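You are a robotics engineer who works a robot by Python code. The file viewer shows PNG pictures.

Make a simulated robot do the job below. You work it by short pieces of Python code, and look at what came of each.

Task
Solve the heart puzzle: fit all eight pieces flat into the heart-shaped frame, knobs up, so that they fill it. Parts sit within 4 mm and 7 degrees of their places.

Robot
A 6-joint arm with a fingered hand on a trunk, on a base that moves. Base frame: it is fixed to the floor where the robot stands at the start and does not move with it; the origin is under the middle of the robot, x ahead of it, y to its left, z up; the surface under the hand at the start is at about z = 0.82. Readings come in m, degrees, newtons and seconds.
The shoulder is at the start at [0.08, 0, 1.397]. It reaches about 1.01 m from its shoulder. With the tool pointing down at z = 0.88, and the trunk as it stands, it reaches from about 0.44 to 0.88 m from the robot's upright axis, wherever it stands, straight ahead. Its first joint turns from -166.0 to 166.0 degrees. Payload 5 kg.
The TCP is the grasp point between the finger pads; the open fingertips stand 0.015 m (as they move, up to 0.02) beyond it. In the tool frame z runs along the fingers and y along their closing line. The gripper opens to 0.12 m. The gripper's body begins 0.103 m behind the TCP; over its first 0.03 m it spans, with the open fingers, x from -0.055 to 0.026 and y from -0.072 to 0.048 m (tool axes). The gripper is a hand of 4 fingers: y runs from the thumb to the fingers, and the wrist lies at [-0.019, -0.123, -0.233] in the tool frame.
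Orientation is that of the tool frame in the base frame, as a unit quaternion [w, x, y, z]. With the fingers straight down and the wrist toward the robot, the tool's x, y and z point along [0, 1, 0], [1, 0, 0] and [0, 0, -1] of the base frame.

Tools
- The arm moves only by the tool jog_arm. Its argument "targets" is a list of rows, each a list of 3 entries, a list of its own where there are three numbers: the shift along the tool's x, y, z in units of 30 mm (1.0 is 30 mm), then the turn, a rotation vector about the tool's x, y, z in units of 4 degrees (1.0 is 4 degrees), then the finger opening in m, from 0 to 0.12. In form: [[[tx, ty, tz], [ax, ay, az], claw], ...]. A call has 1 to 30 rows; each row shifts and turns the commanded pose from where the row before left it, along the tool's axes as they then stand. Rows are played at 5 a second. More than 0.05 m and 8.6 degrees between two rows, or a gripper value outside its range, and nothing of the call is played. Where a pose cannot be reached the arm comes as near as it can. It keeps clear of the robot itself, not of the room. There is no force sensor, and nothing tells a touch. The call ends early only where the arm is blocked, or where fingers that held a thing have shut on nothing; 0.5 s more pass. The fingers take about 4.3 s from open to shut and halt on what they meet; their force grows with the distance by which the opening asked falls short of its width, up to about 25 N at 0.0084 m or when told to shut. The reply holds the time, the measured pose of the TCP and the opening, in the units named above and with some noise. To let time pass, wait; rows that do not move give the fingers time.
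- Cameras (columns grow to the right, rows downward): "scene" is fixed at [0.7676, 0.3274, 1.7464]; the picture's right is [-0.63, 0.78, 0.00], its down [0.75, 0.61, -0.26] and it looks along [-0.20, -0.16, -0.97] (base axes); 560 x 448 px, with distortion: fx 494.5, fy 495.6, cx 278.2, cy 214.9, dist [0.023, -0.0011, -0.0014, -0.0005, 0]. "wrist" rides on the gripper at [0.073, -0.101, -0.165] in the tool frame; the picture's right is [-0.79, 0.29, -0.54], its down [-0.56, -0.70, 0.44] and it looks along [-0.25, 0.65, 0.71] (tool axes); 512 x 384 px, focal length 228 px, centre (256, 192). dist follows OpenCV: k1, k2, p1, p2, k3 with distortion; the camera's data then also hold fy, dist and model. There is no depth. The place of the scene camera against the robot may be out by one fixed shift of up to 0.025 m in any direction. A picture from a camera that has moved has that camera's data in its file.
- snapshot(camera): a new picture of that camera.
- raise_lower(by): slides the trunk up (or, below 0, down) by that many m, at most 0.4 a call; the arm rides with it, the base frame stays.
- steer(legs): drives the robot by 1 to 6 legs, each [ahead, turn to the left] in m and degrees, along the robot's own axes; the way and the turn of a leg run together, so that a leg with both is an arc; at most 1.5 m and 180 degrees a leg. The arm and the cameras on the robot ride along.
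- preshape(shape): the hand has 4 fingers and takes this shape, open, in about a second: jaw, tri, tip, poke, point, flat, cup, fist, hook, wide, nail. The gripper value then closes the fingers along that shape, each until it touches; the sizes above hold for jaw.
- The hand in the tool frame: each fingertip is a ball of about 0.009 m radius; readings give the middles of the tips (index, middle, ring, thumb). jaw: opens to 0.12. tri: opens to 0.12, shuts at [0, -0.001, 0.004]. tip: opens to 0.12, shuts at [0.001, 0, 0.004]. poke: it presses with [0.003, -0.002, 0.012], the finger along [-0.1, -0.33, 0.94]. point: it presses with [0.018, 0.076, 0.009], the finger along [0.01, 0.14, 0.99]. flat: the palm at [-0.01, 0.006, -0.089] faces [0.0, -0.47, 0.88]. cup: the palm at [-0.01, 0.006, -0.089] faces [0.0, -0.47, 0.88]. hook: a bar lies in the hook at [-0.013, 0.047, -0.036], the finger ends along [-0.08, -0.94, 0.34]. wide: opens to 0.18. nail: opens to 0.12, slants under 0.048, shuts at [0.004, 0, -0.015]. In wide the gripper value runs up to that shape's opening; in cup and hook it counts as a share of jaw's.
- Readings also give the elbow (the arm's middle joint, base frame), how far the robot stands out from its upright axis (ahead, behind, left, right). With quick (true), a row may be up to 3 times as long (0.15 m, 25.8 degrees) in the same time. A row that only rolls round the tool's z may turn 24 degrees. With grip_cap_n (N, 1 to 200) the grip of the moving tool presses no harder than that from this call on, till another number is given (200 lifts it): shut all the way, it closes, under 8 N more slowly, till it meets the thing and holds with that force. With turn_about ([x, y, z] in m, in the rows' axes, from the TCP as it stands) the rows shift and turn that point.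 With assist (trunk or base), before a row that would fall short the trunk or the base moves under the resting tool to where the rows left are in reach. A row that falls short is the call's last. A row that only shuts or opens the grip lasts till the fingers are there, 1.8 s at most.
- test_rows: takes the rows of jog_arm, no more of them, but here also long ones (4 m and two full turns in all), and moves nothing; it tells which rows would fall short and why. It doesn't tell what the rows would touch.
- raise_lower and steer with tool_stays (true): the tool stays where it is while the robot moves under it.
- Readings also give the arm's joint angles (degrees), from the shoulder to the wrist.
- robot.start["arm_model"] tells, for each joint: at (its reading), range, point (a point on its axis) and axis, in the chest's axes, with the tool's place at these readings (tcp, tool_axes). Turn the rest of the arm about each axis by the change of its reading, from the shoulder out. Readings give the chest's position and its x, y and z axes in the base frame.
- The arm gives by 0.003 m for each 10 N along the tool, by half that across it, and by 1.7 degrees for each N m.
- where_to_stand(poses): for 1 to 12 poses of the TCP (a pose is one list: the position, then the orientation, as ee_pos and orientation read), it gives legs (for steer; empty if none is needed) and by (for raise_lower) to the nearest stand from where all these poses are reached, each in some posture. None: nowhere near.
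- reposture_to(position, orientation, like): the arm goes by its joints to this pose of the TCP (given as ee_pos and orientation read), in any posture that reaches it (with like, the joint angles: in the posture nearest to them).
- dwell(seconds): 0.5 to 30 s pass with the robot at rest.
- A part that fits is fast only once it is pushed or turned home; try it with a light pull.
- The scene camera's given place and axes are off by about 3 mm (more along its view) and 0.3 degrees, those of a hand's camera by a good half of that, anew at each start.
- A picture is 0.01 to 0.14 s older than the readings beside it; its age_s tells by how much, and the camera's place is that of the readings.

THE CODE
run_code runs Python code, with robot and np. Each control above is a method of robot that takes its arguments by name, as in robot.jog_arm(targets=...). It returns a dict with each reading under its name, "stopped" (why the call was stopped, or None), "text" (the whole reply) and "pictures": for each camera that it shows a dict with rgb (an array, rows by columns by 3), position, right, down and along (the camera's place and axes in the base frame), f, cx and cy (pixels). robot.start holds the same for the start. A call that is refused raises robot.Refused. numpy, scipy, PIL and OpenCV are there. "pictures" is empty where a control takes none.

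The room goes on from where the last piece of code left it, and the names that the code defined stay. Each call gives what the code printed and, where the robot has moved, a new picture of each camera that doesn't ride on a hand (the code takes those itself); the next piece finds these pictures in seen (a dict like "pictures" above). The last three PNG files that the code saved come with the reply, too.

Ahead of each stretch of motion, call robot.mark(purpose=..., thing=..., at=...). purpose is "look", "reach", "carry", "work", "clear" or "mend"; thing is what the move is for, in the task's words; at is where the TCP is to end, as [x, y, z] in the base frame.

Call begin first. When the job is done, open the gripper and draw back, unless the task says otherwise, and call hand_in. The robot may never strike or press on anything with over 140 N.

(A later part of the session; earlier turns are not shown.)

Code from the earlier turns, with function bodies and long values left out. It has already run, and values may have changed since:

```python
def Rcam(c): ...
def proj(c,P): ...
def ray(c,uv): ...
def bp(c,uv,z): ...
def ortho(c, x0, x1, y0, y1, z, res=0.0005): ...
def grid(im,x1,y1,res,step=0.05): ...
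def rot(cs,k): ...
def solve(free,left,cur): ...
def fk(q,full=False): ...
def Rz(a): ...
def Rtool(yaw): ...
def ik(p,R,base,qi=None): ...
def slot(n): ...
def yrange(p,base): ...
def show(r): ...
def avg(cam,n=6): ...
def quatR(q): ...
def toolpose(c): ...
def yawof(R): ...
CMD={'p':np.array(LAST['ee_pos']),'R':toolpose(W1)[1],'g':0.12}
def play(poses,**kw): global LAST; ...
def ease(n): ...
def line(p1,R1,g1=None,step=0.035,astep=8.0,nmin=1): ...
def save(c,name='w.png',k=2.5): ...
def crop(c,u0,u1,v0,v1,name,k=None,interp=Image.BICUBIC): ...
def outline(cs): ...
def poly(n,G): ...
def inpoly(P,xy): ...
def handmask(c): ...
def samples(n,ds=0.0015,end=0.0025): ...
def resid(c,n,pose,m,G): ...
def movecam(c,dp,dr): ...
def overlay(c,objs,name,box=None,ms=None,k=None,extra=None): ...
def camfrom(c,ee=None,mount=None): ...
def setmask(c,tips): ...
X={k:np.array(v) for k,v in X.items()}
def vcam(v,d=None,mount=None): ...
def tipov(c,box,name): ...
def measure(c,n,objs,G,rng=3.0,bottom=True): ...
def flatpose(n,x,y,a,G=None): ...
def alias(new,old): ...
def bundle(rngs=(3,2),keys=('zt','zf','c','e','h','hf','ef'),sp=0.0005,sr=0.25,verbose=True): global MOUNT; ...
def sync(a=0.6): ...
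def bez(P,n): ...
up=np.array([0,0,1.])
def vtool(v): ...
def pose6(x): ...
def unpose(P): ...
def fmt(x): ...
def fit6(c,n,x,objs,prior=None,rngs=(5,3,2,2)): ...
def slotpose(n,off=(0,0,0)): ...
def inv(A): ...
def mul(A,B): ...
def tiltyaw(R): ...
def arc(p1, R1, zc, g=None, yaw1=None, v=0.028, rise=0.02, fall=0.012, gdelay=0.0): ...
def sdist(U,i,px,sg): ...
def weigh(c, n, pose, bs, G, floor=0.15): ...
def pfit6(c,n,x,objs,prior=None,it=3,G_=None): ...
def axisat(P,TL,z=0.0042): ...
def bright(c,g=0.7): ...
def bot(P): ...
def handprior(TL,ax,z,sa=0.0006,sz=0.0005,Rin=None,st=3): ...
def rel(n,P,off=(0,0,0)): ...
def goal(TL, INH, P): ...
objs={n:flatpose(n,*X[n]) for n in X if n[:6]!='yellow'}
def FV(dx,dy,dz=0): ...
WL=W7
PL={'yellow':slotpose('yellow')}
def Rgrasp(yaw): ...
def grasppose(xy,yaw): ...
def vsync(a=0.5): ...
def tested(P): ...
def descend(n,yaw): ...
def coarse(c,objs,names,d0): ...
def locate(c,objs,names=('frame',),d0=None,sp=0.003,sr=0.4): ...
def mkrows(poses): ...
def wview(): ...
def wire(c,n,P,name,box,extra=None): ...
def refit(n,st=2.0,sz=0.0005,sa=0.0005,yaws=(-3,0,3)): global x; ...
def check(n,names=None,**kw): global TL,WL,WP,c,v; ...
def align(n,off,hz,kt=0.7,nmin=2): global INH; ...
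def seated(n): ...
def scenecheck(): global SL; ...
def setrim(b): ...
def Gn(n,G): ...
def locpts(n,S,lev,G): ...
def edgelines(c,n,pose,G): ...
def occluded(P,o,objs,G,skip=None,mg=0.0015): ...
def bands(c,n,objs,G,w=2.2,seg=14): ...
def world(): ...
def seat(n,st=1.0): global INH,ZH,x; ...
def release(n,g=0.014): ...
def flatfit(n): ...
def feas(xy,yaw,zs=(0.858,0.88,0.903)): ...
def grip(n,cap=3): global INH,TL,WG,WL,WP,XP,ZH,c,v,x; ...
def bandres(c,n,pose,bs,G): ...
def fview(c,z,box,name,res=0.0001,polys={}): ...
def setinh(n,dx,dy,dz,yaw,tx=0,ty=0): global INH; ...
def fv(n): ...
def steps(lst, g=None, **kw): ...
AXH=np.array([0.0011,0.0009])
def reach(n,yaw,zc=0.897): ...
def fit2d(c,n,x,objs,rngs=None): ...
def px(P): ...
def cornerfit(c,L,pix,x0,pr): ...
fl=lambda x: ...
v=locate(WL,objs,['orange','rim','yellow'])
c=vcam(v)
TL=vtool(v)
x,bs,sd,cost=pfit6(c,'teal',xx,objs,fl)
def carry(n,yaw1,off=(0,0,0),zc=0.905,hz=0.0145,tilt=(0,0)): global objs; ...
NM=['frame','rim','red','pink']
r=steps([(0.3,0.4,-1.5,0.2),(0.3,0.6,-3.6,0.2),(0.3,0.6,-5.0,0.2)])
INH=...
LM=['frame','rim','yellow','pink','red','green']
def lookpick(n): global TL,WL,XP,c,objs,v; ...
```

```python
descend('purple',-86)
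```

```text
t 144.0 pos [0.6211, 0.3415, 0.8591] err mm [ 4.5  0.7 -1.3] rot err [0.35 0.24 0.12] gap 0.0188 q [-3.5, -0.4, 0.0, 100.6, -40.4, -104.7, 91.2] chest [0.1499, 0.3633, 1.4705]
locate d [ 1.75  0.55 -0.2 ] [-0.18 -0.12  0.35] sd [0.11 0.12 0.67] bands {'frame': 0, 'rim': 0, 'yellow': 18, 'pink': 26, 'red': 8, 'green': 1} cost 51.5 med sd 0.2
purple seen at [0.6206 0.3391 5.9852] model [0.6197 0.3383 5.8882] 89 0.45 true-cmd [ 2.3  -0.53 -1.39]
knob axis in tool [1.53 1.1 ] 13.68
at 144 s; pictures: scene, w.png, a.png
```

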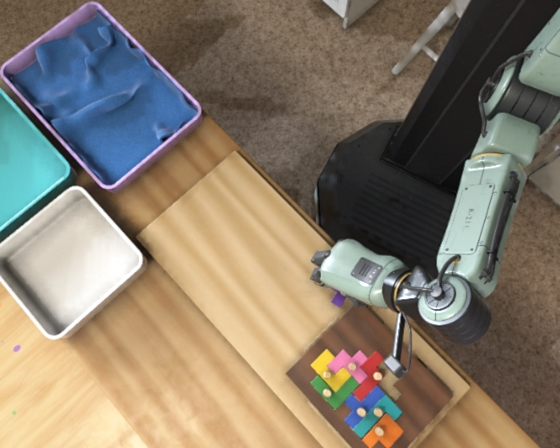

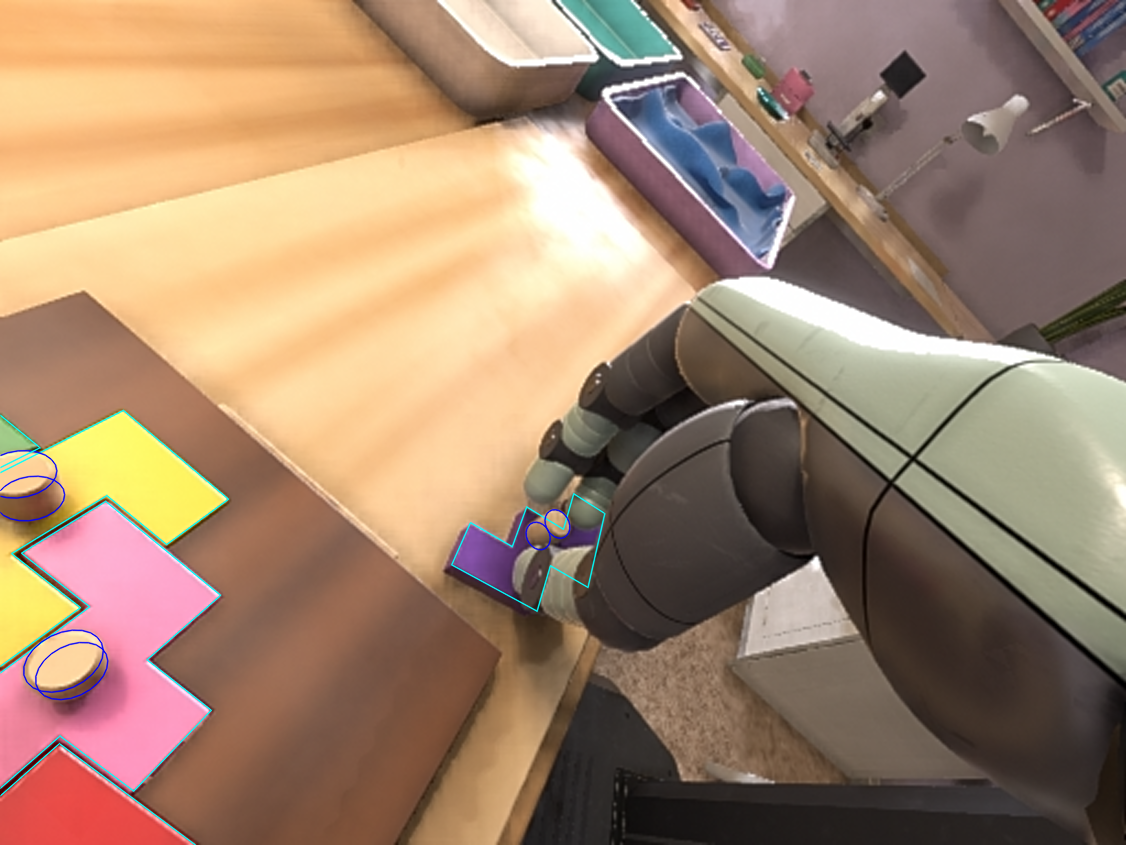

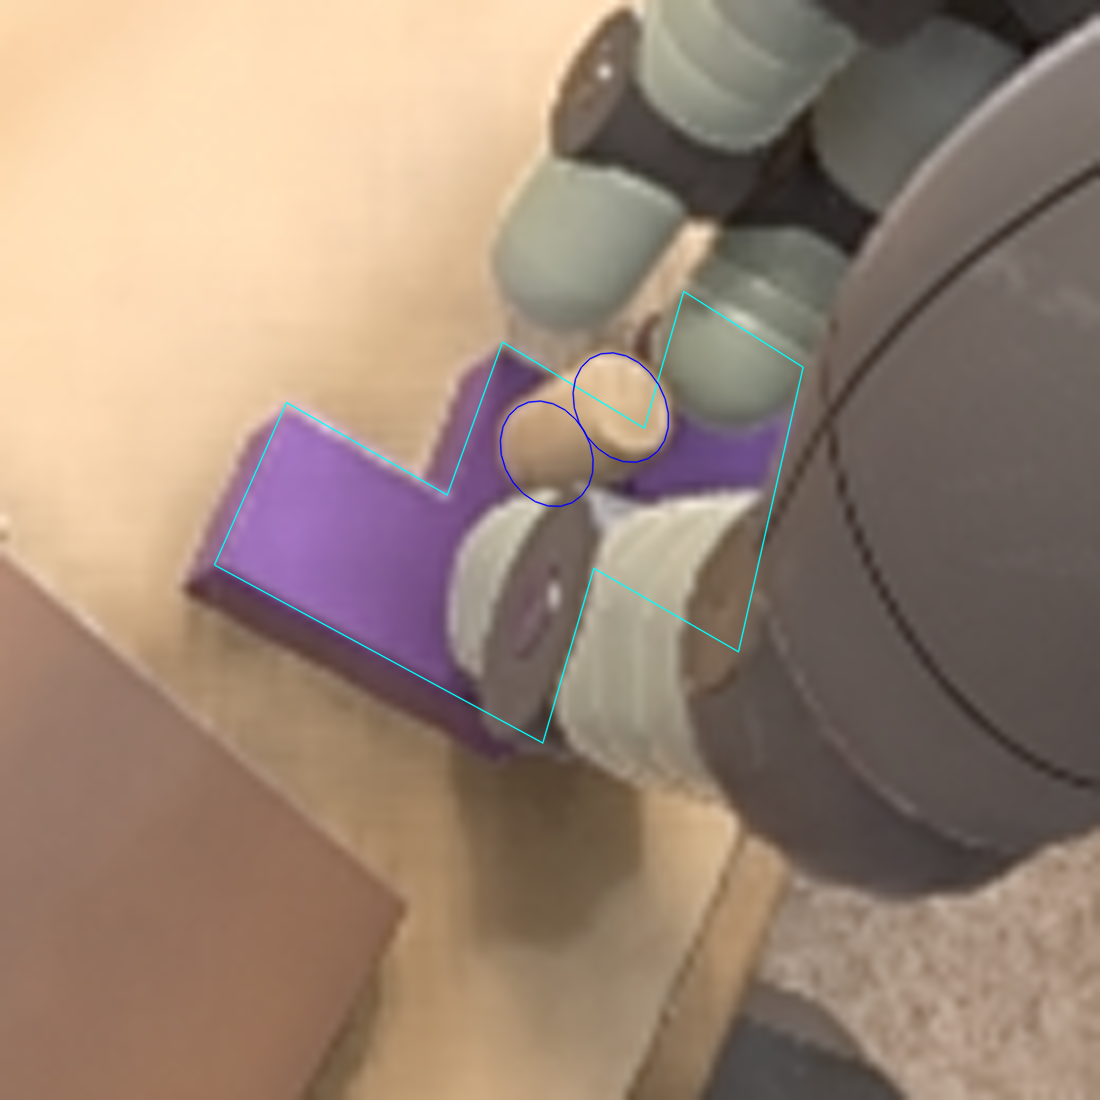

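```python
def grip(n,cap=3):
    global v,c,TL,WL,WP,x,INH,ZH,WG,XP
    a,z=axisat(objs[n],TL); dd=np.r_[a[:2]-AXH,0]; print('before closing',(a[:2]*1e3).round(2),round(z*1e3,2))
    assert np.linalg.norm(dd)<0.003
    P=[(CMD['p']+CMD['R']@dd*0.7,CMD['R'],0.0)]*2 if abs(dd[0])>0.0006 or abs(dd[1])>0.0012 else [(CMD['p'],CMD['R'],0.0)]
    r=play(P,grip_cap_n=cap); print(r['fingertips'])
    WP=WL; WL=wview(); WG=WL; v=locate(WL,objs,LM,d0=v['d']); c=vcam(v); TL=vtool(v)
    seat(n)
grip('purple')
```

```text
before closing [1.53 1.1 ] 13.68
t 145.5 pos [0.621, 0.3415, 0.8592] err mm [ 4.4  0.7 -1.2] rot err [0.35 0.24 0.12] gap 0.0014 q [-3.5, -0.4, 0.0, 100.6, -40.4, -104.7, 91.2] chest [0.1498, 0.3632, 1.4704]
[[0.0117, 0.0072, 0.0051], [-0.0099, 0.0117, 0.0049], [-0.0333, -0.0075, -0.0705], [0.0001, -0.012, 0.0042]]
locate d [ 1.77  0.55 -0.14] [-0.22 -0.12  0.37] sd [0.11 0.12 0.67] bands {'frame': 0, 'rim': 0, 'yellow': 18, 'pink': 26, 'red': 8, 'green': 1} cost 52.0 med sd 0.2
edge fit xyz [-0.84  0.63  0.07] tilt [0.26 0.16] yaw 0.88
moved by xyz [-0.87  0.71 -0.01] tilt [0.23 0.3 ] yaw 1.04 cost 7.2 5 axis [0.85 0.37] 13.8 | sd xyz [0.32 0.3  0.52] tilt [0.85 0.87] yaw 0.76
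at 146 s; pictures: scene, b.png
```

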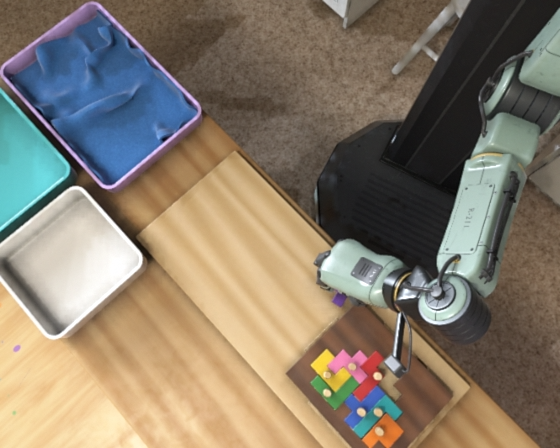

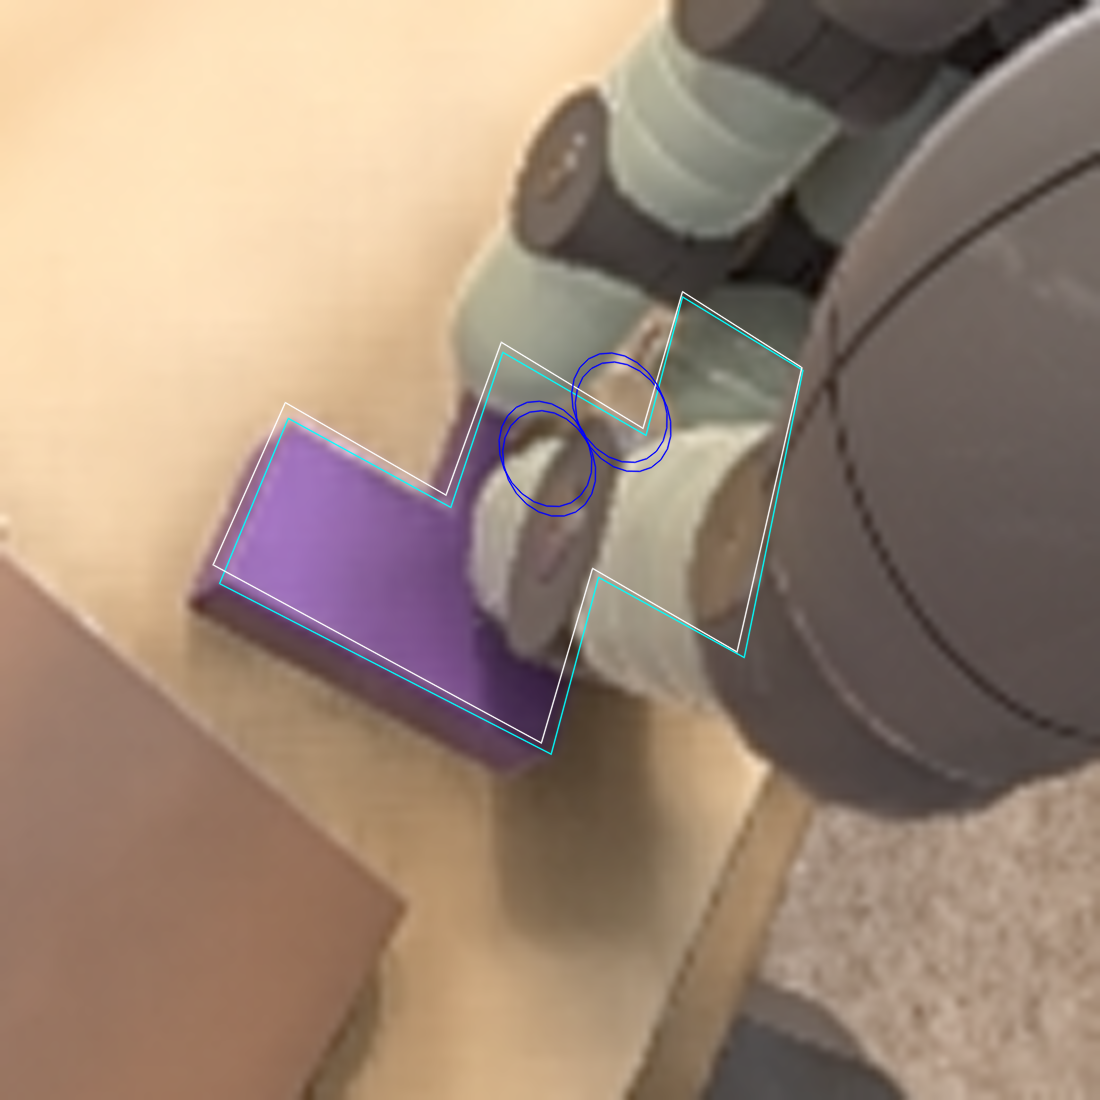

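```python
sp,sR=slotpose('purple',(0,0,0)); pt,Rt=mul((sp+up*0.014,sR),inv(INH)); print(pt,tiltyaw(Rt))
print({k:(rel(k,PL[k])*1e3).round(2) for k in PL})
```

```text
[0.68149097 0.51022332 0.87743756] (array([ 0.05402785, -0.00626993]), np.float64(80.20018138650866))
{'yellow': array([0., 0., 0., 0., 0., 0.]), 'green': array([0., 0., 0., 0., 0., 0.]), 'pink': array([0., 0., 0., 0., 0., 0.]), 'blue': array([ 0.1 , -0.3 ,  0.  ,  0.  ,  0.  ,  8.73]), 'red': array([-0. , -0.2,  0. ,  0. ,  0. ,  0. ]), 'teal': array([-0.  , -0.9 ,  0.  ,  0.  ,  0.  , 12.22]), 'orange': array([0., 0., 0., 0., 0., 0.])}
at 146 s; pictures: none, as the robot has not moved
```

```python
NM=['frame','rim','yellow','green','pink','red']
carry('purple',81,(0.0002,0,0),hz=0.0155,tilt=(0,0))
```

```text
place yaw (array([ 0.05402785, -0.00626993]), np.float64(80.20018138650866))
test: every row is in reach
fingertips at the last pose, as now bent (base frame): [[0.672, 0.515, 0.875], [0.696, 0.515, 0.875], [0.714, 0.489, 0.95], [0.681, 0.494, 0.875]]
t 151.1 pos [0.6829, 0.506, 0.879] err mm [ 1.2 -4.2  0.1] rot err [ 0.58  0.28 -0.17] gap 0.0016 q [12.5, 10.3, 0.0, 90.6, 40.1, -93.0, -76.1] chest [0.15, 0.3632, 1.4705]
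[[0.0109, 0.0075, 0.0058], [-0.0108, 0.01, 0.0046], [-0.033, -0.0068, -0.0716], [0.0016, -0.0115, 0.0032]]
locate d [-1.03  0.43 -0.49] [ 0.07 -0.24  0.14] sd [0.13 0.12 0.26] bands {'frame': 2, 'rim': 13, 'yellow': 8, 'green': 10, 'pink': 15, 'red': 9} cost 71.5 med sd 0.25
rigid xyz [-0.23 -0.93 15.21] tilt [0.63 0.12] yaw -0.04  true-cmd [-0.54 -1.02 -0.3 ] [ 0.64  0.04 -0.04]
edge  xyz [ 0.06 -1.32 15.03] tilt [2.5 1. ] yaw -4.32
photo xyz [-0.08 -1.26 15.16] tilt [1.47 1.53] yaw -4.37 cost 8.3 6 axis [ 0.44 -0.09] 13.83 | sd xyz [0.42 0.31 0.41] tilt [1.08 1.39] yaw 0.86
at 151 s; pictures: scene, a.png, b.png, c.png
```

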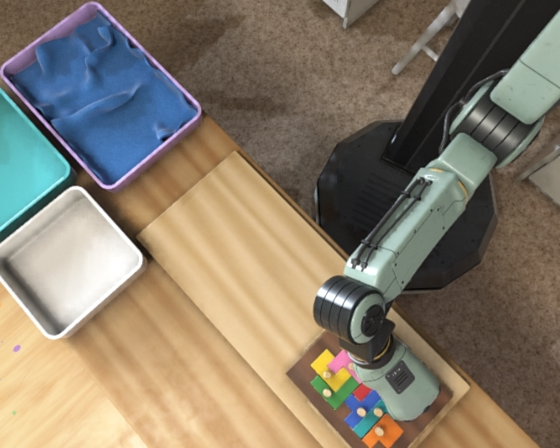

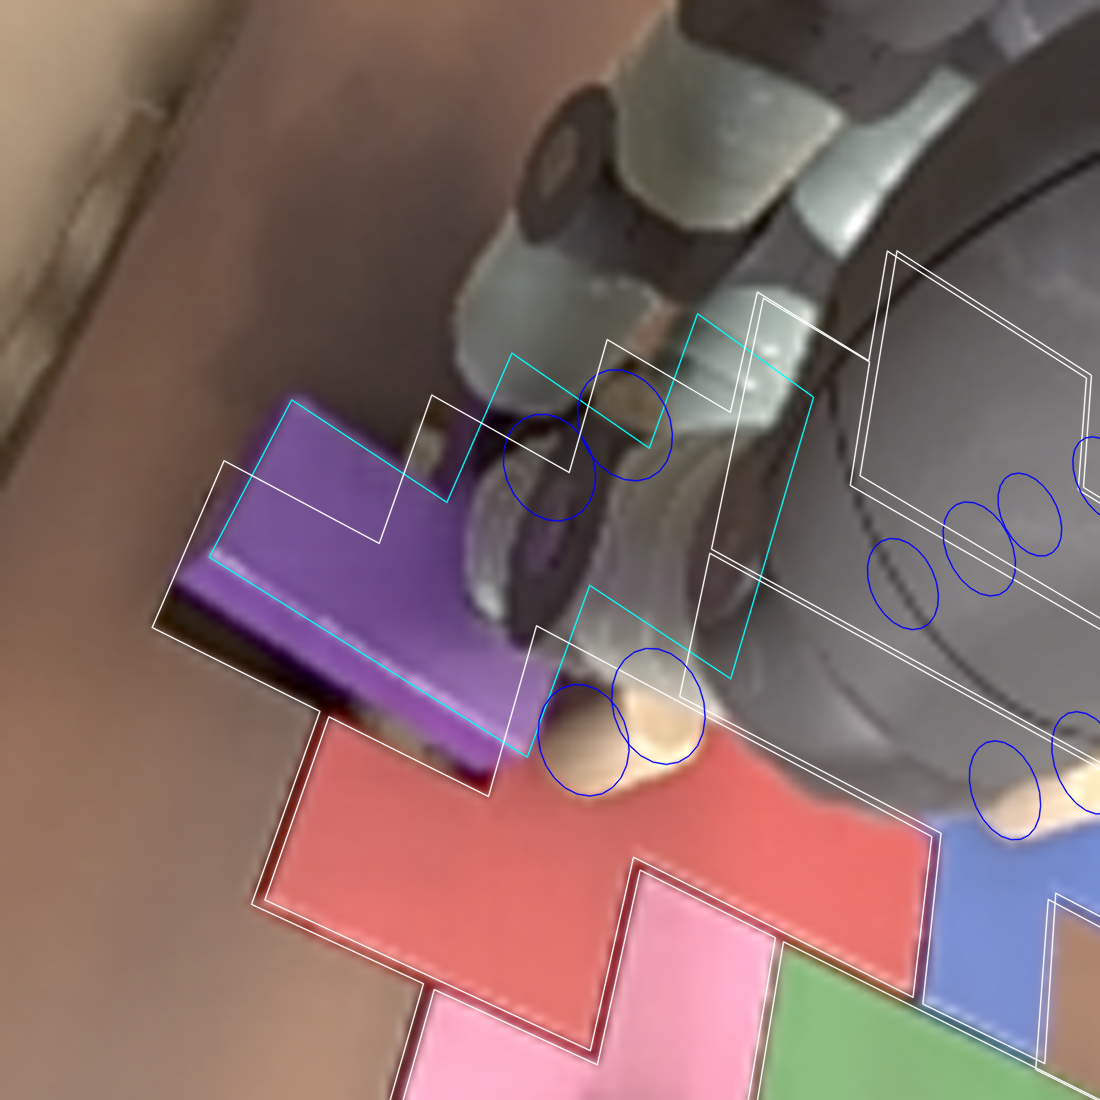

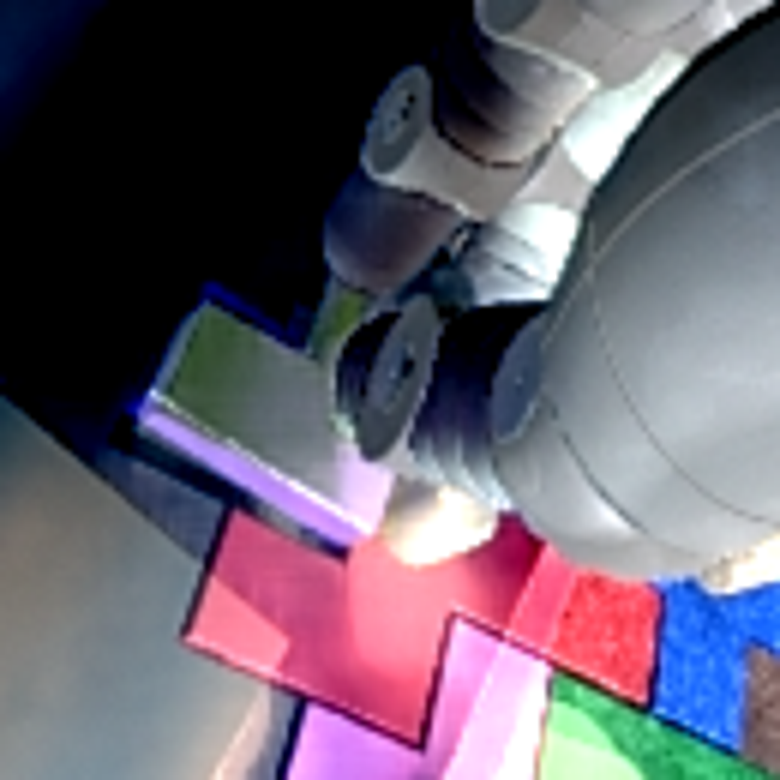

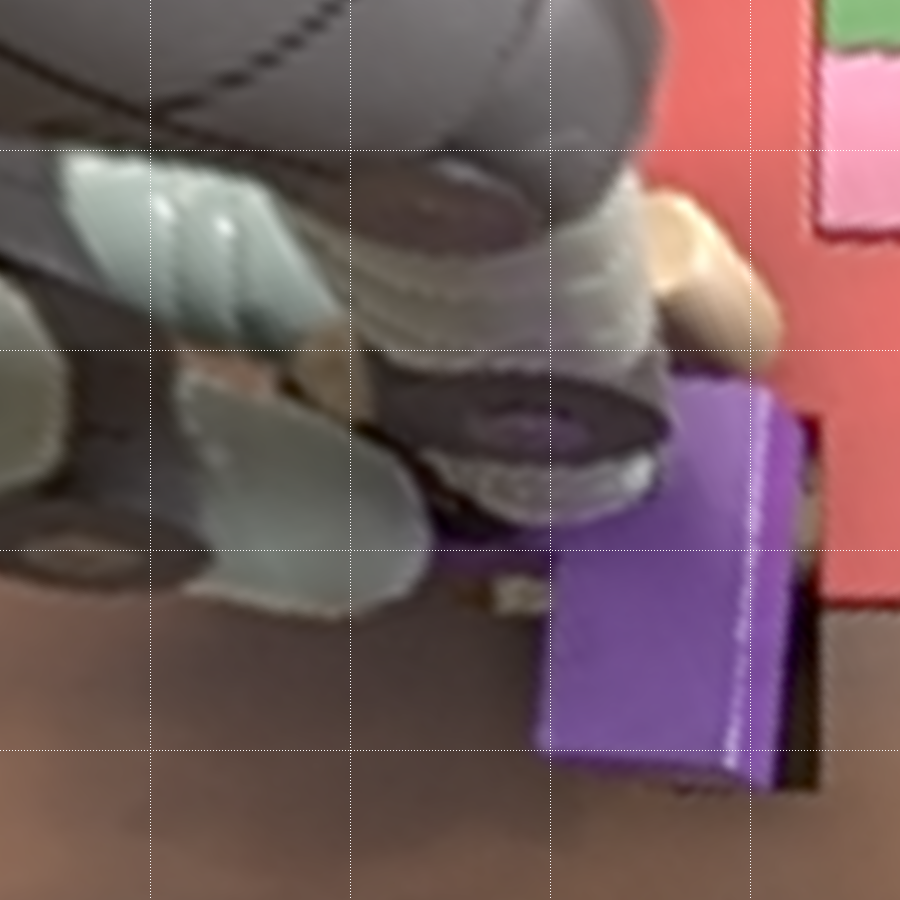

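```python
INH=mul(inv(TL),pose6(x))
steps([(0.15,0.8,-1.5,2.8,-0.8,-0.4),(0.25,1.28,-4.0,4.4,-1.3,-0.7)])
check('purple',NM); fv('purple')
```

```text
t 152.0 pos [0.6838, 0.5079, 0.8758] err mm [ 1.8 -4.   0.9] rot err [ 0.53  0.09 -0.34] gap 0.0016 q [11.5, 11.5, 0.0, 88.9, 39.2, -94.5, -79.4] chest [0.1499, 0.363, 1.4705]
locate d [-1.45  0.17 -1.16] [0.14 0.02 0.18] sd [0.12 0.1  0.23] bands {'frame': 2, 'rim': 14, 'yellow': 6, 'green': 11, 'pink': 13, 'red': 10} cost 69.5 med sd 0.24
rigid xyz [ 0.26  0.09 11.19] tilt [0.61 0.74] yaw -0.07  true-cmd [-0.47 -1.03 -0.21] [ 0.67  0.11 -0.16]
edge  xyz [ 0.39 -0.23 11.24] tilt [-1.21  1.92] yaw -1.46
photo xyz [ 0.15  0.06 11.34] tilt [0.46 1.82] yaw -0.11 cost 7.1 6 axis [ 0.33 -0.22] 13.74 | sd xyz [0.41 0.28 0.41] tilt [0.99 1.33] yaw 0.82
at 152 s; pictures: scene, a.png, b.png, c.png
```

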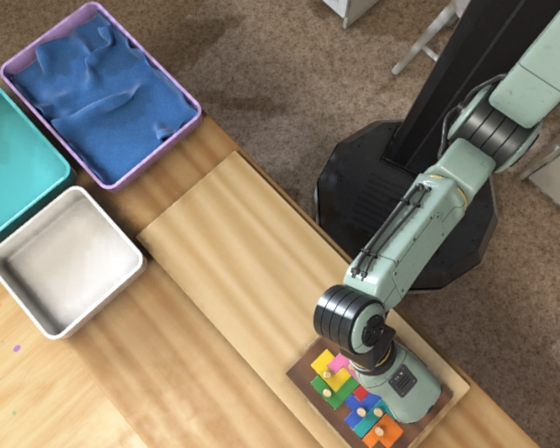

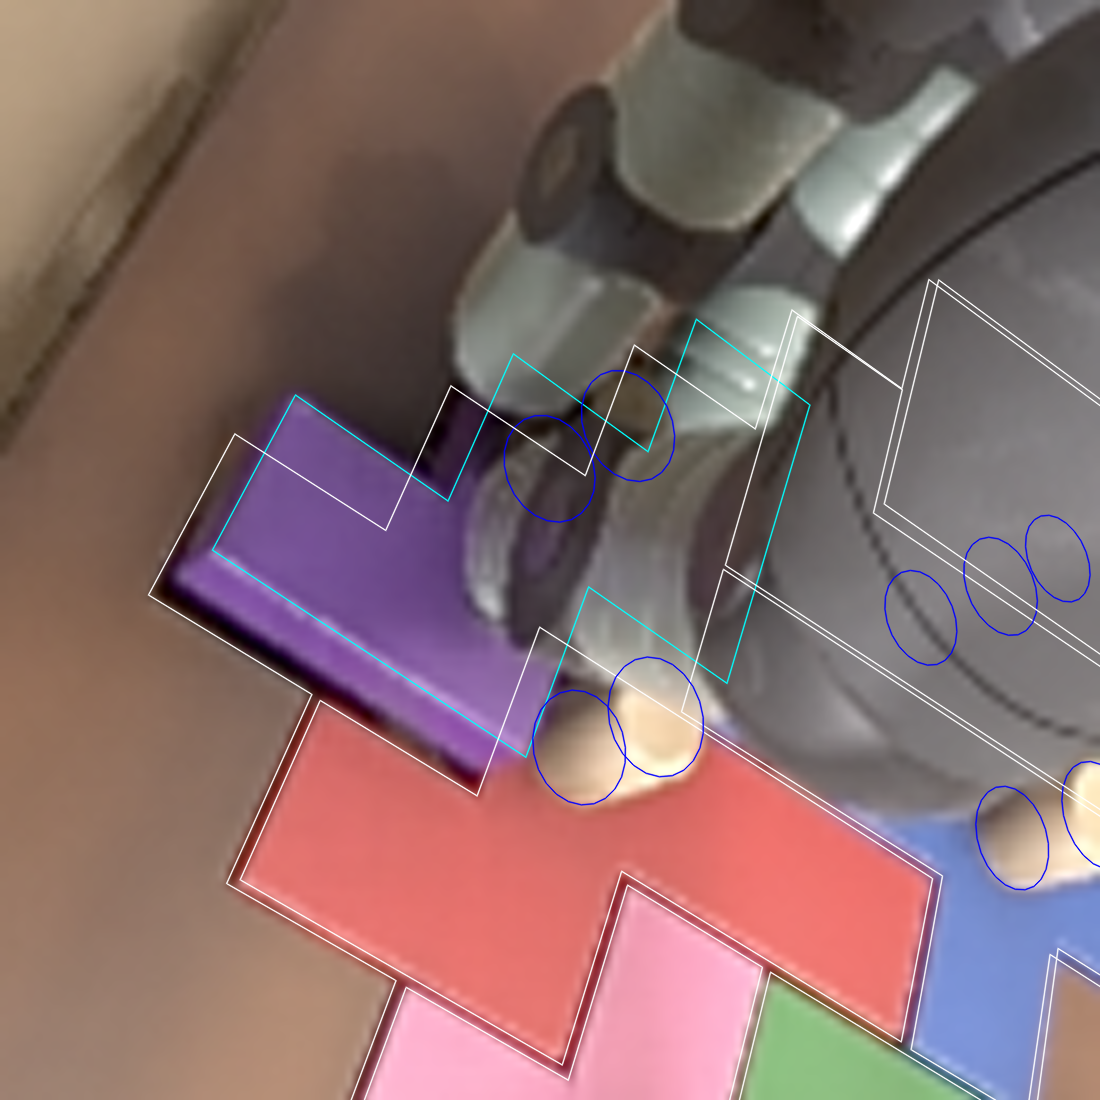

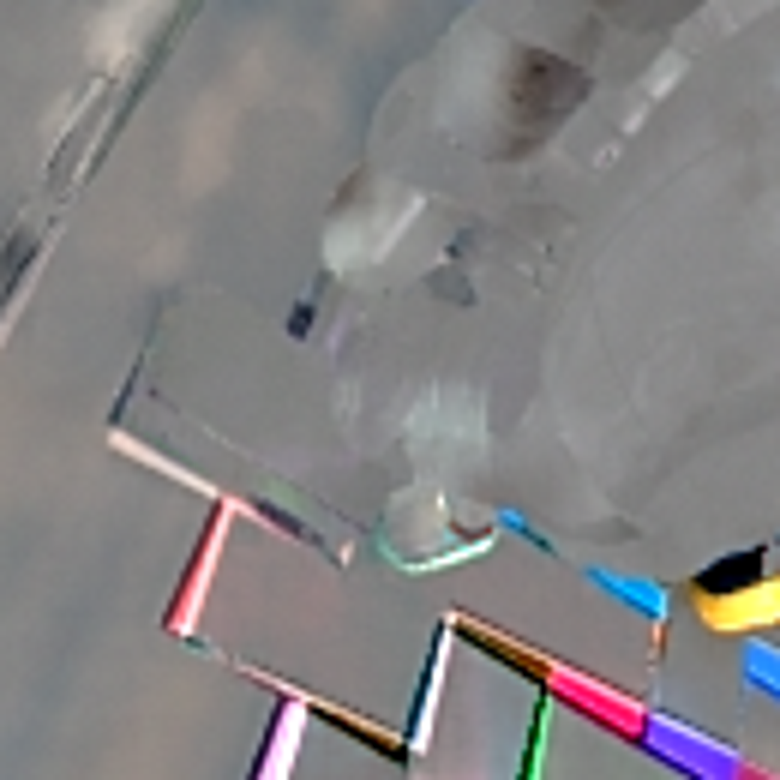

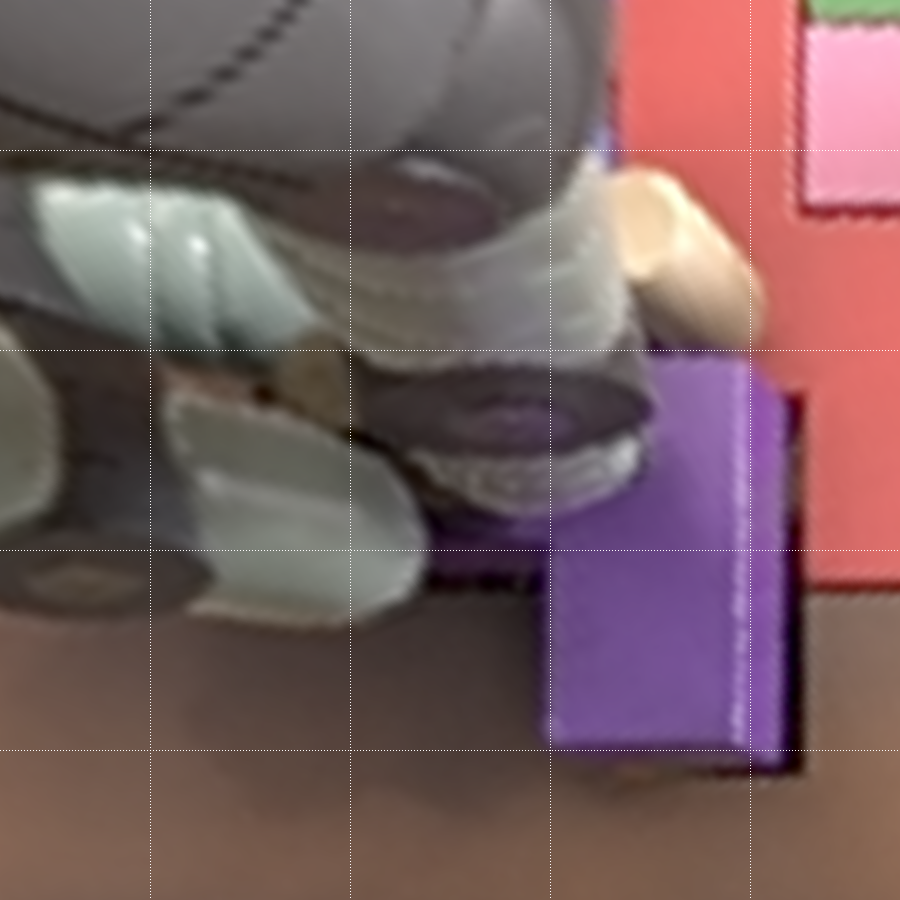

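```python
steps([(0,0,-2.8,0.1,-0.2,-0.5),(0,0,-5.8,0.1,-0.3,-0.8)])
check('purple',NM); fv('purple')
```

```text
t 152.7 pos [0.683, 0.5069, 0.8695] err mm [ 1.3 -5.1  0.3] rot err [ 0.09 -0.04 -0.23] gap 0.0016 q [11.2, 11.0, 0.0, 88.9, 38.4, -93.4, -80.5] chest [0.15, 0.3632, 1.4704]
locate d [-0.89  1.14 -0.94] [ 0.21 -0.1   0.28] sd [0.12 0.1  0.22] bands {'frame': 2, 'rim': 14, 'yellow': 6, 'green': 12, 'pink': 13, 'red': 9} cost 74.5 med sd 0.26
rigid xyz [ 0.33 -0.16  5.09] tilt [-0.03 -0.35] yaw 0.23  true-cmd [-0.43 -1.22 -0.5 ] [ 0.3  -0.14  0.05]
edge  xyz [ 0.45 -0.25  5.1 ] tilt [ 0.61 -0.65] yaw -0.01
photo xyz [0.48 0.09 5.27] tilt [ 1.16 -0.34] yaw -0.25 cost 6.1 6 axis [ 0.26 -0.16] 13.73 | sd xyz [0.45 0.36 0.42] tilt [1.32 1.42] yaw 0.75
at 153 s; pictures: scene, a.png, b.png, c.png
```

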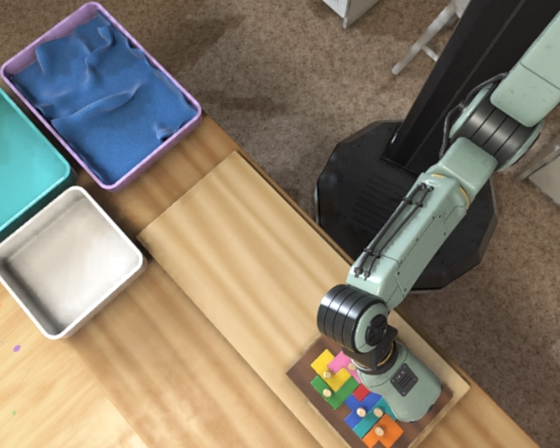

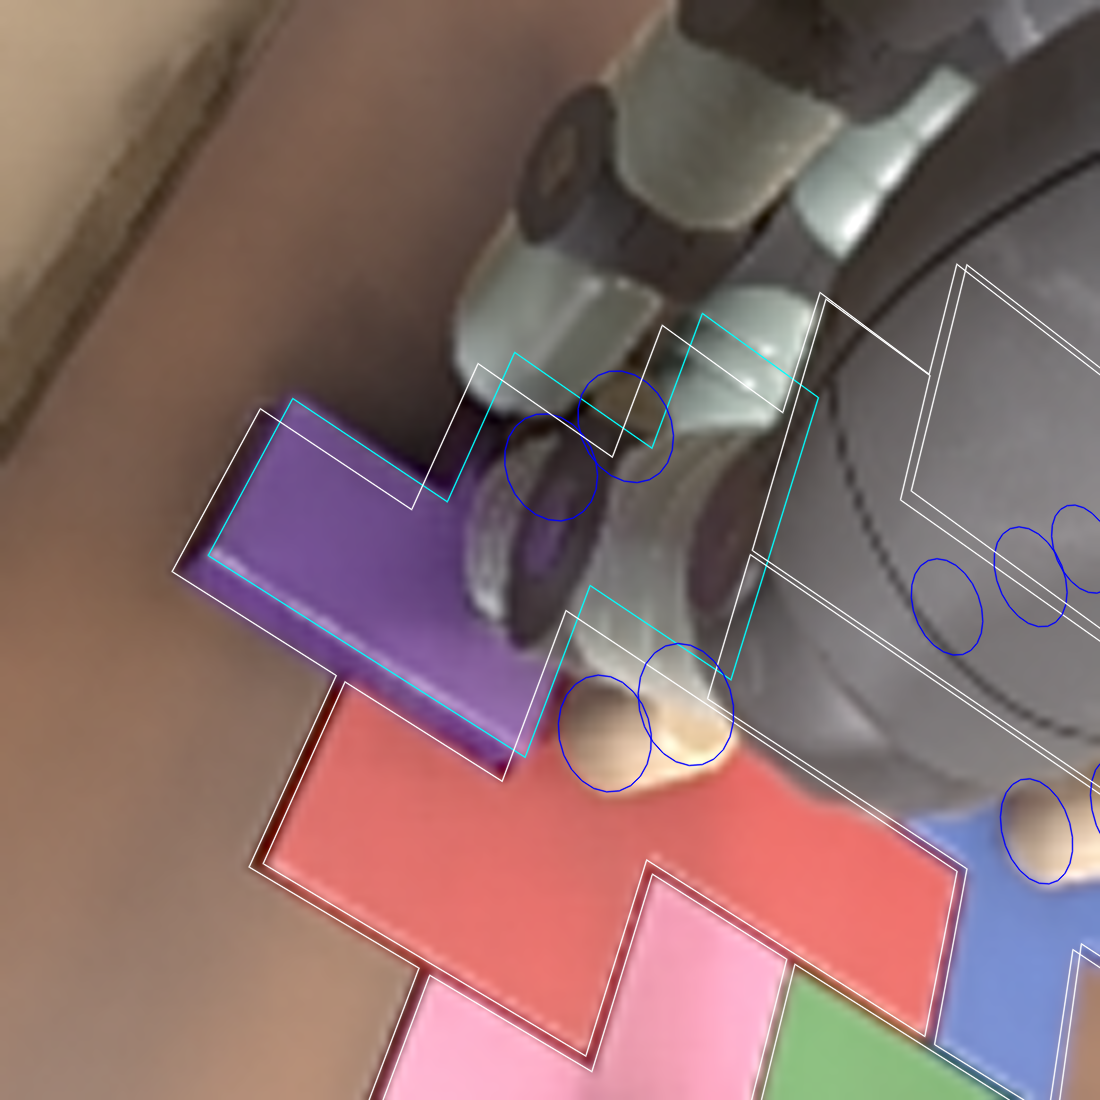

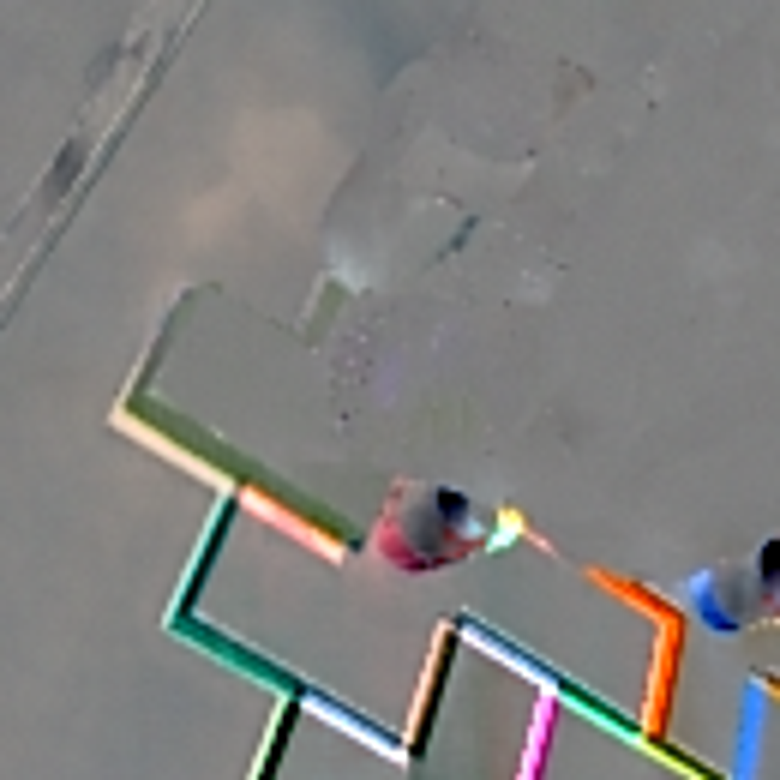

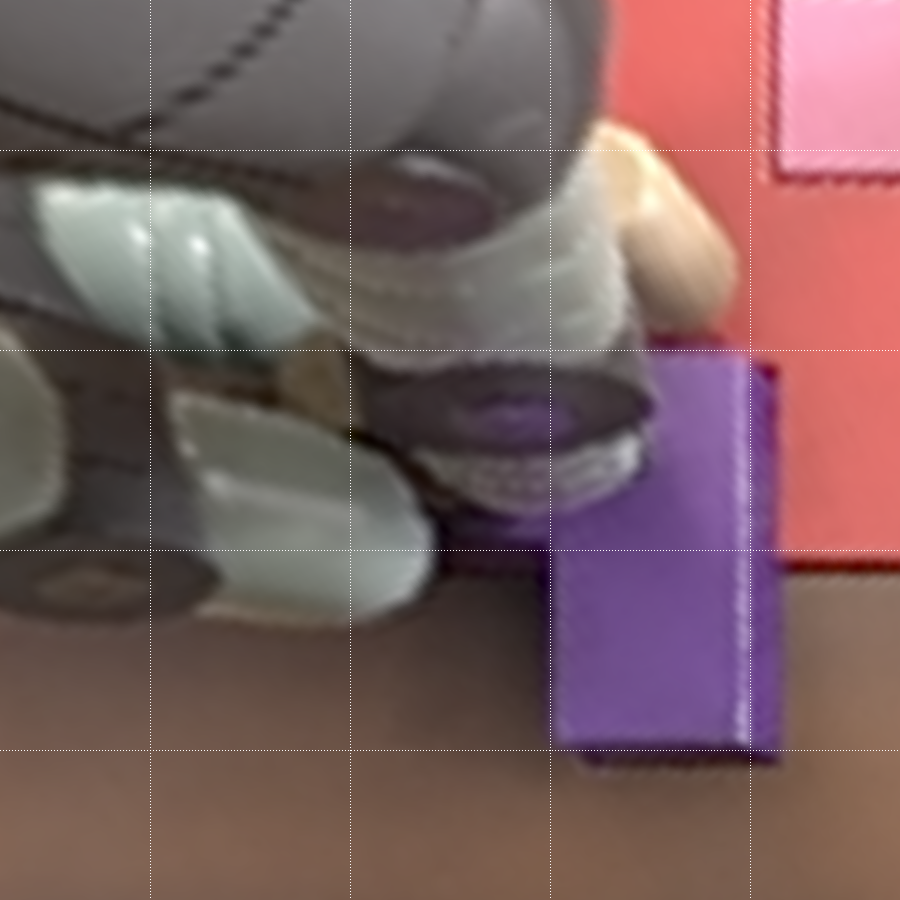

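```python
steps([(-0.05,0.05,-2.8),(-0.1,0.05,-5.3)])
check('purple',NM); fv('purple'); print(seated('purple'))
```

```text
t 153.4 pos [0.6827, 0.5085, 0.8637] err mm [ 1.1 -3.6 -0.2] rot err [ 0.09 -0.04 -0.12] gap 0.0016 q [11.1, 10.9, 0.0, 88.2, 38.3, -92.7, -81.0] chest [0.15, 0.3632, 1.4705]
locate d [-1.42 -0.19  0.38] [ 0.26 -0.05  0.47] sd [0.12 0.09 0.21] bands {'frame': 3, 'rim': 14, 'yellow': 6, 'green': 11, 'pink': 13, 'red': 11} cost 75.5 med sd 0.26
rigid xyz [-0.55  0.01  0.61] tilt [ 0.01 -0.3 ] yaw 0.54  true-cmd [-1.17 -1.01  0.32] [ 0.35 -0.09  0.35]
edge  xyz [-0.46  0.03  0.64] tilt [0.97 0.05] yaw 1.13
photo xyz [-0.48  0.12  0.65] tilt [0.34 0.02] yaw 1.00 cost 5.7 6 axis [ 0.28 -0.16] 13.86 | sd xyz [0.46 0.36 0.42] tilt [1.34 1.42] yaw 0.75
True
at 153 s; pictures: scene, a.png, b.png, c.png
```

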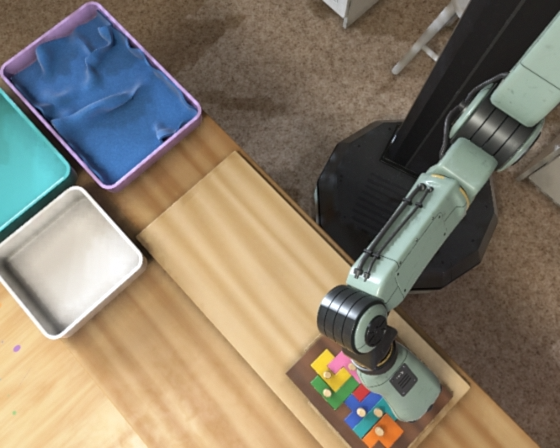

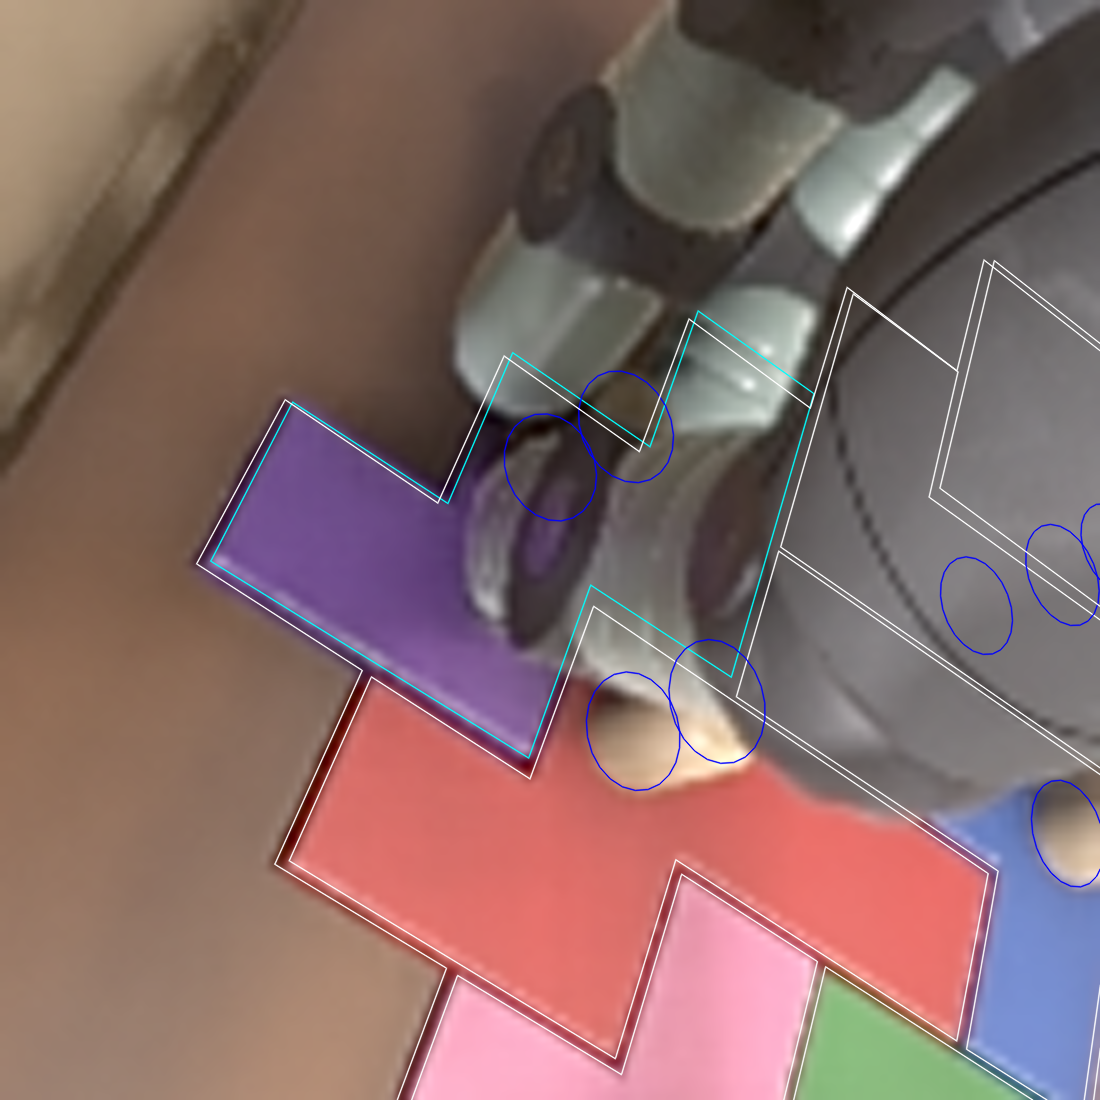

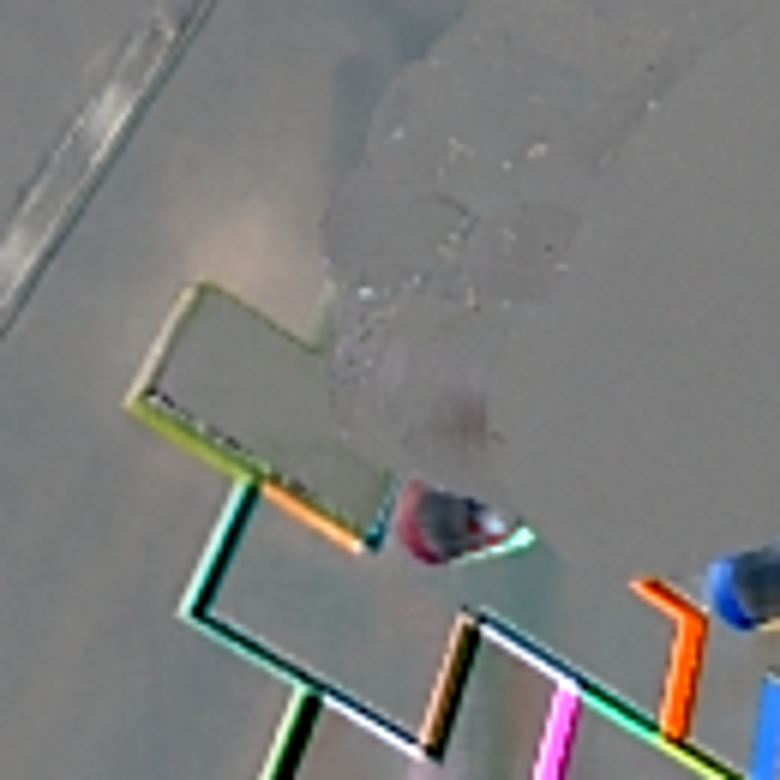

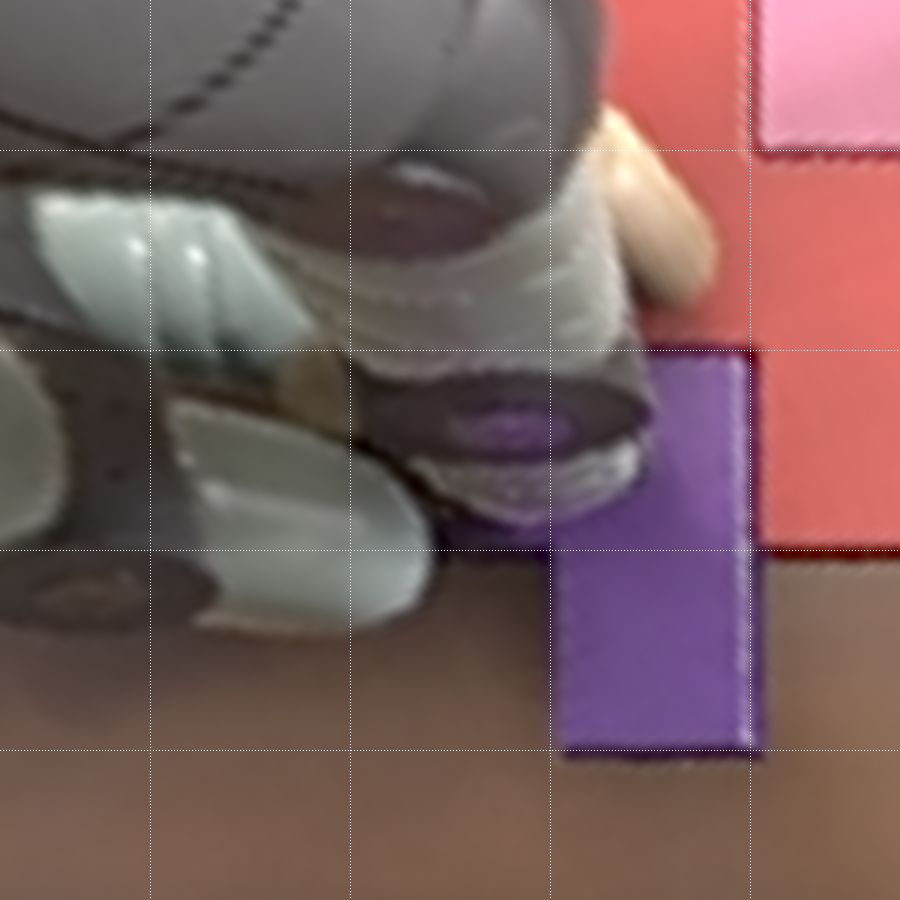

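```python
release('purple'); fv('purple'); print(seated('purple'))
```

```text
t 154.8 pos [0.6823, 0.5087, 0.8636] err mm [ 0.7 -3.4 -0.3] rot err [ 0.09 -0.04 -0.12] gap 0.0128 q [11.1, 10.9, 0.0, 88.2, 38.3, -92.7, -80.9] chest [0.1499, 0.3632, 1.4705]
locate d [-0.7  0.1 -0.2] [ 0.26 -0.17  0.24] sd [0.11 0.09 0.21] bands {'frame': 4, 'rim': 14, 'yellow': 6, 'green': 11, 'pink': 14, 'red': 9} cost 77.5 med sd 0.26
rigid xyz [-0.26  0.54 -0.07] tilt [ 0.03 -0.41] yaw 0.30  true-cmd [-0.85 -0.52 -0.36] [ 0.35 -0.2   0.12]
edge  xyz [-0.01  0.33  0.23] tilt [1.86 0.49] yaw 0.82
photo xyz [ 0.04  0.41 -0.08] tilt [ 0.42 -0.13] yaw 0.66 cost 6.6 6 axis [ 0.06 -0.42] 13.91 | sd xyz [0.47 0.53 0.81] tilt [1.5  1.27] yaw 0.67
True
at 155 s; pictures: scene, a.png, b.png, c.png
```

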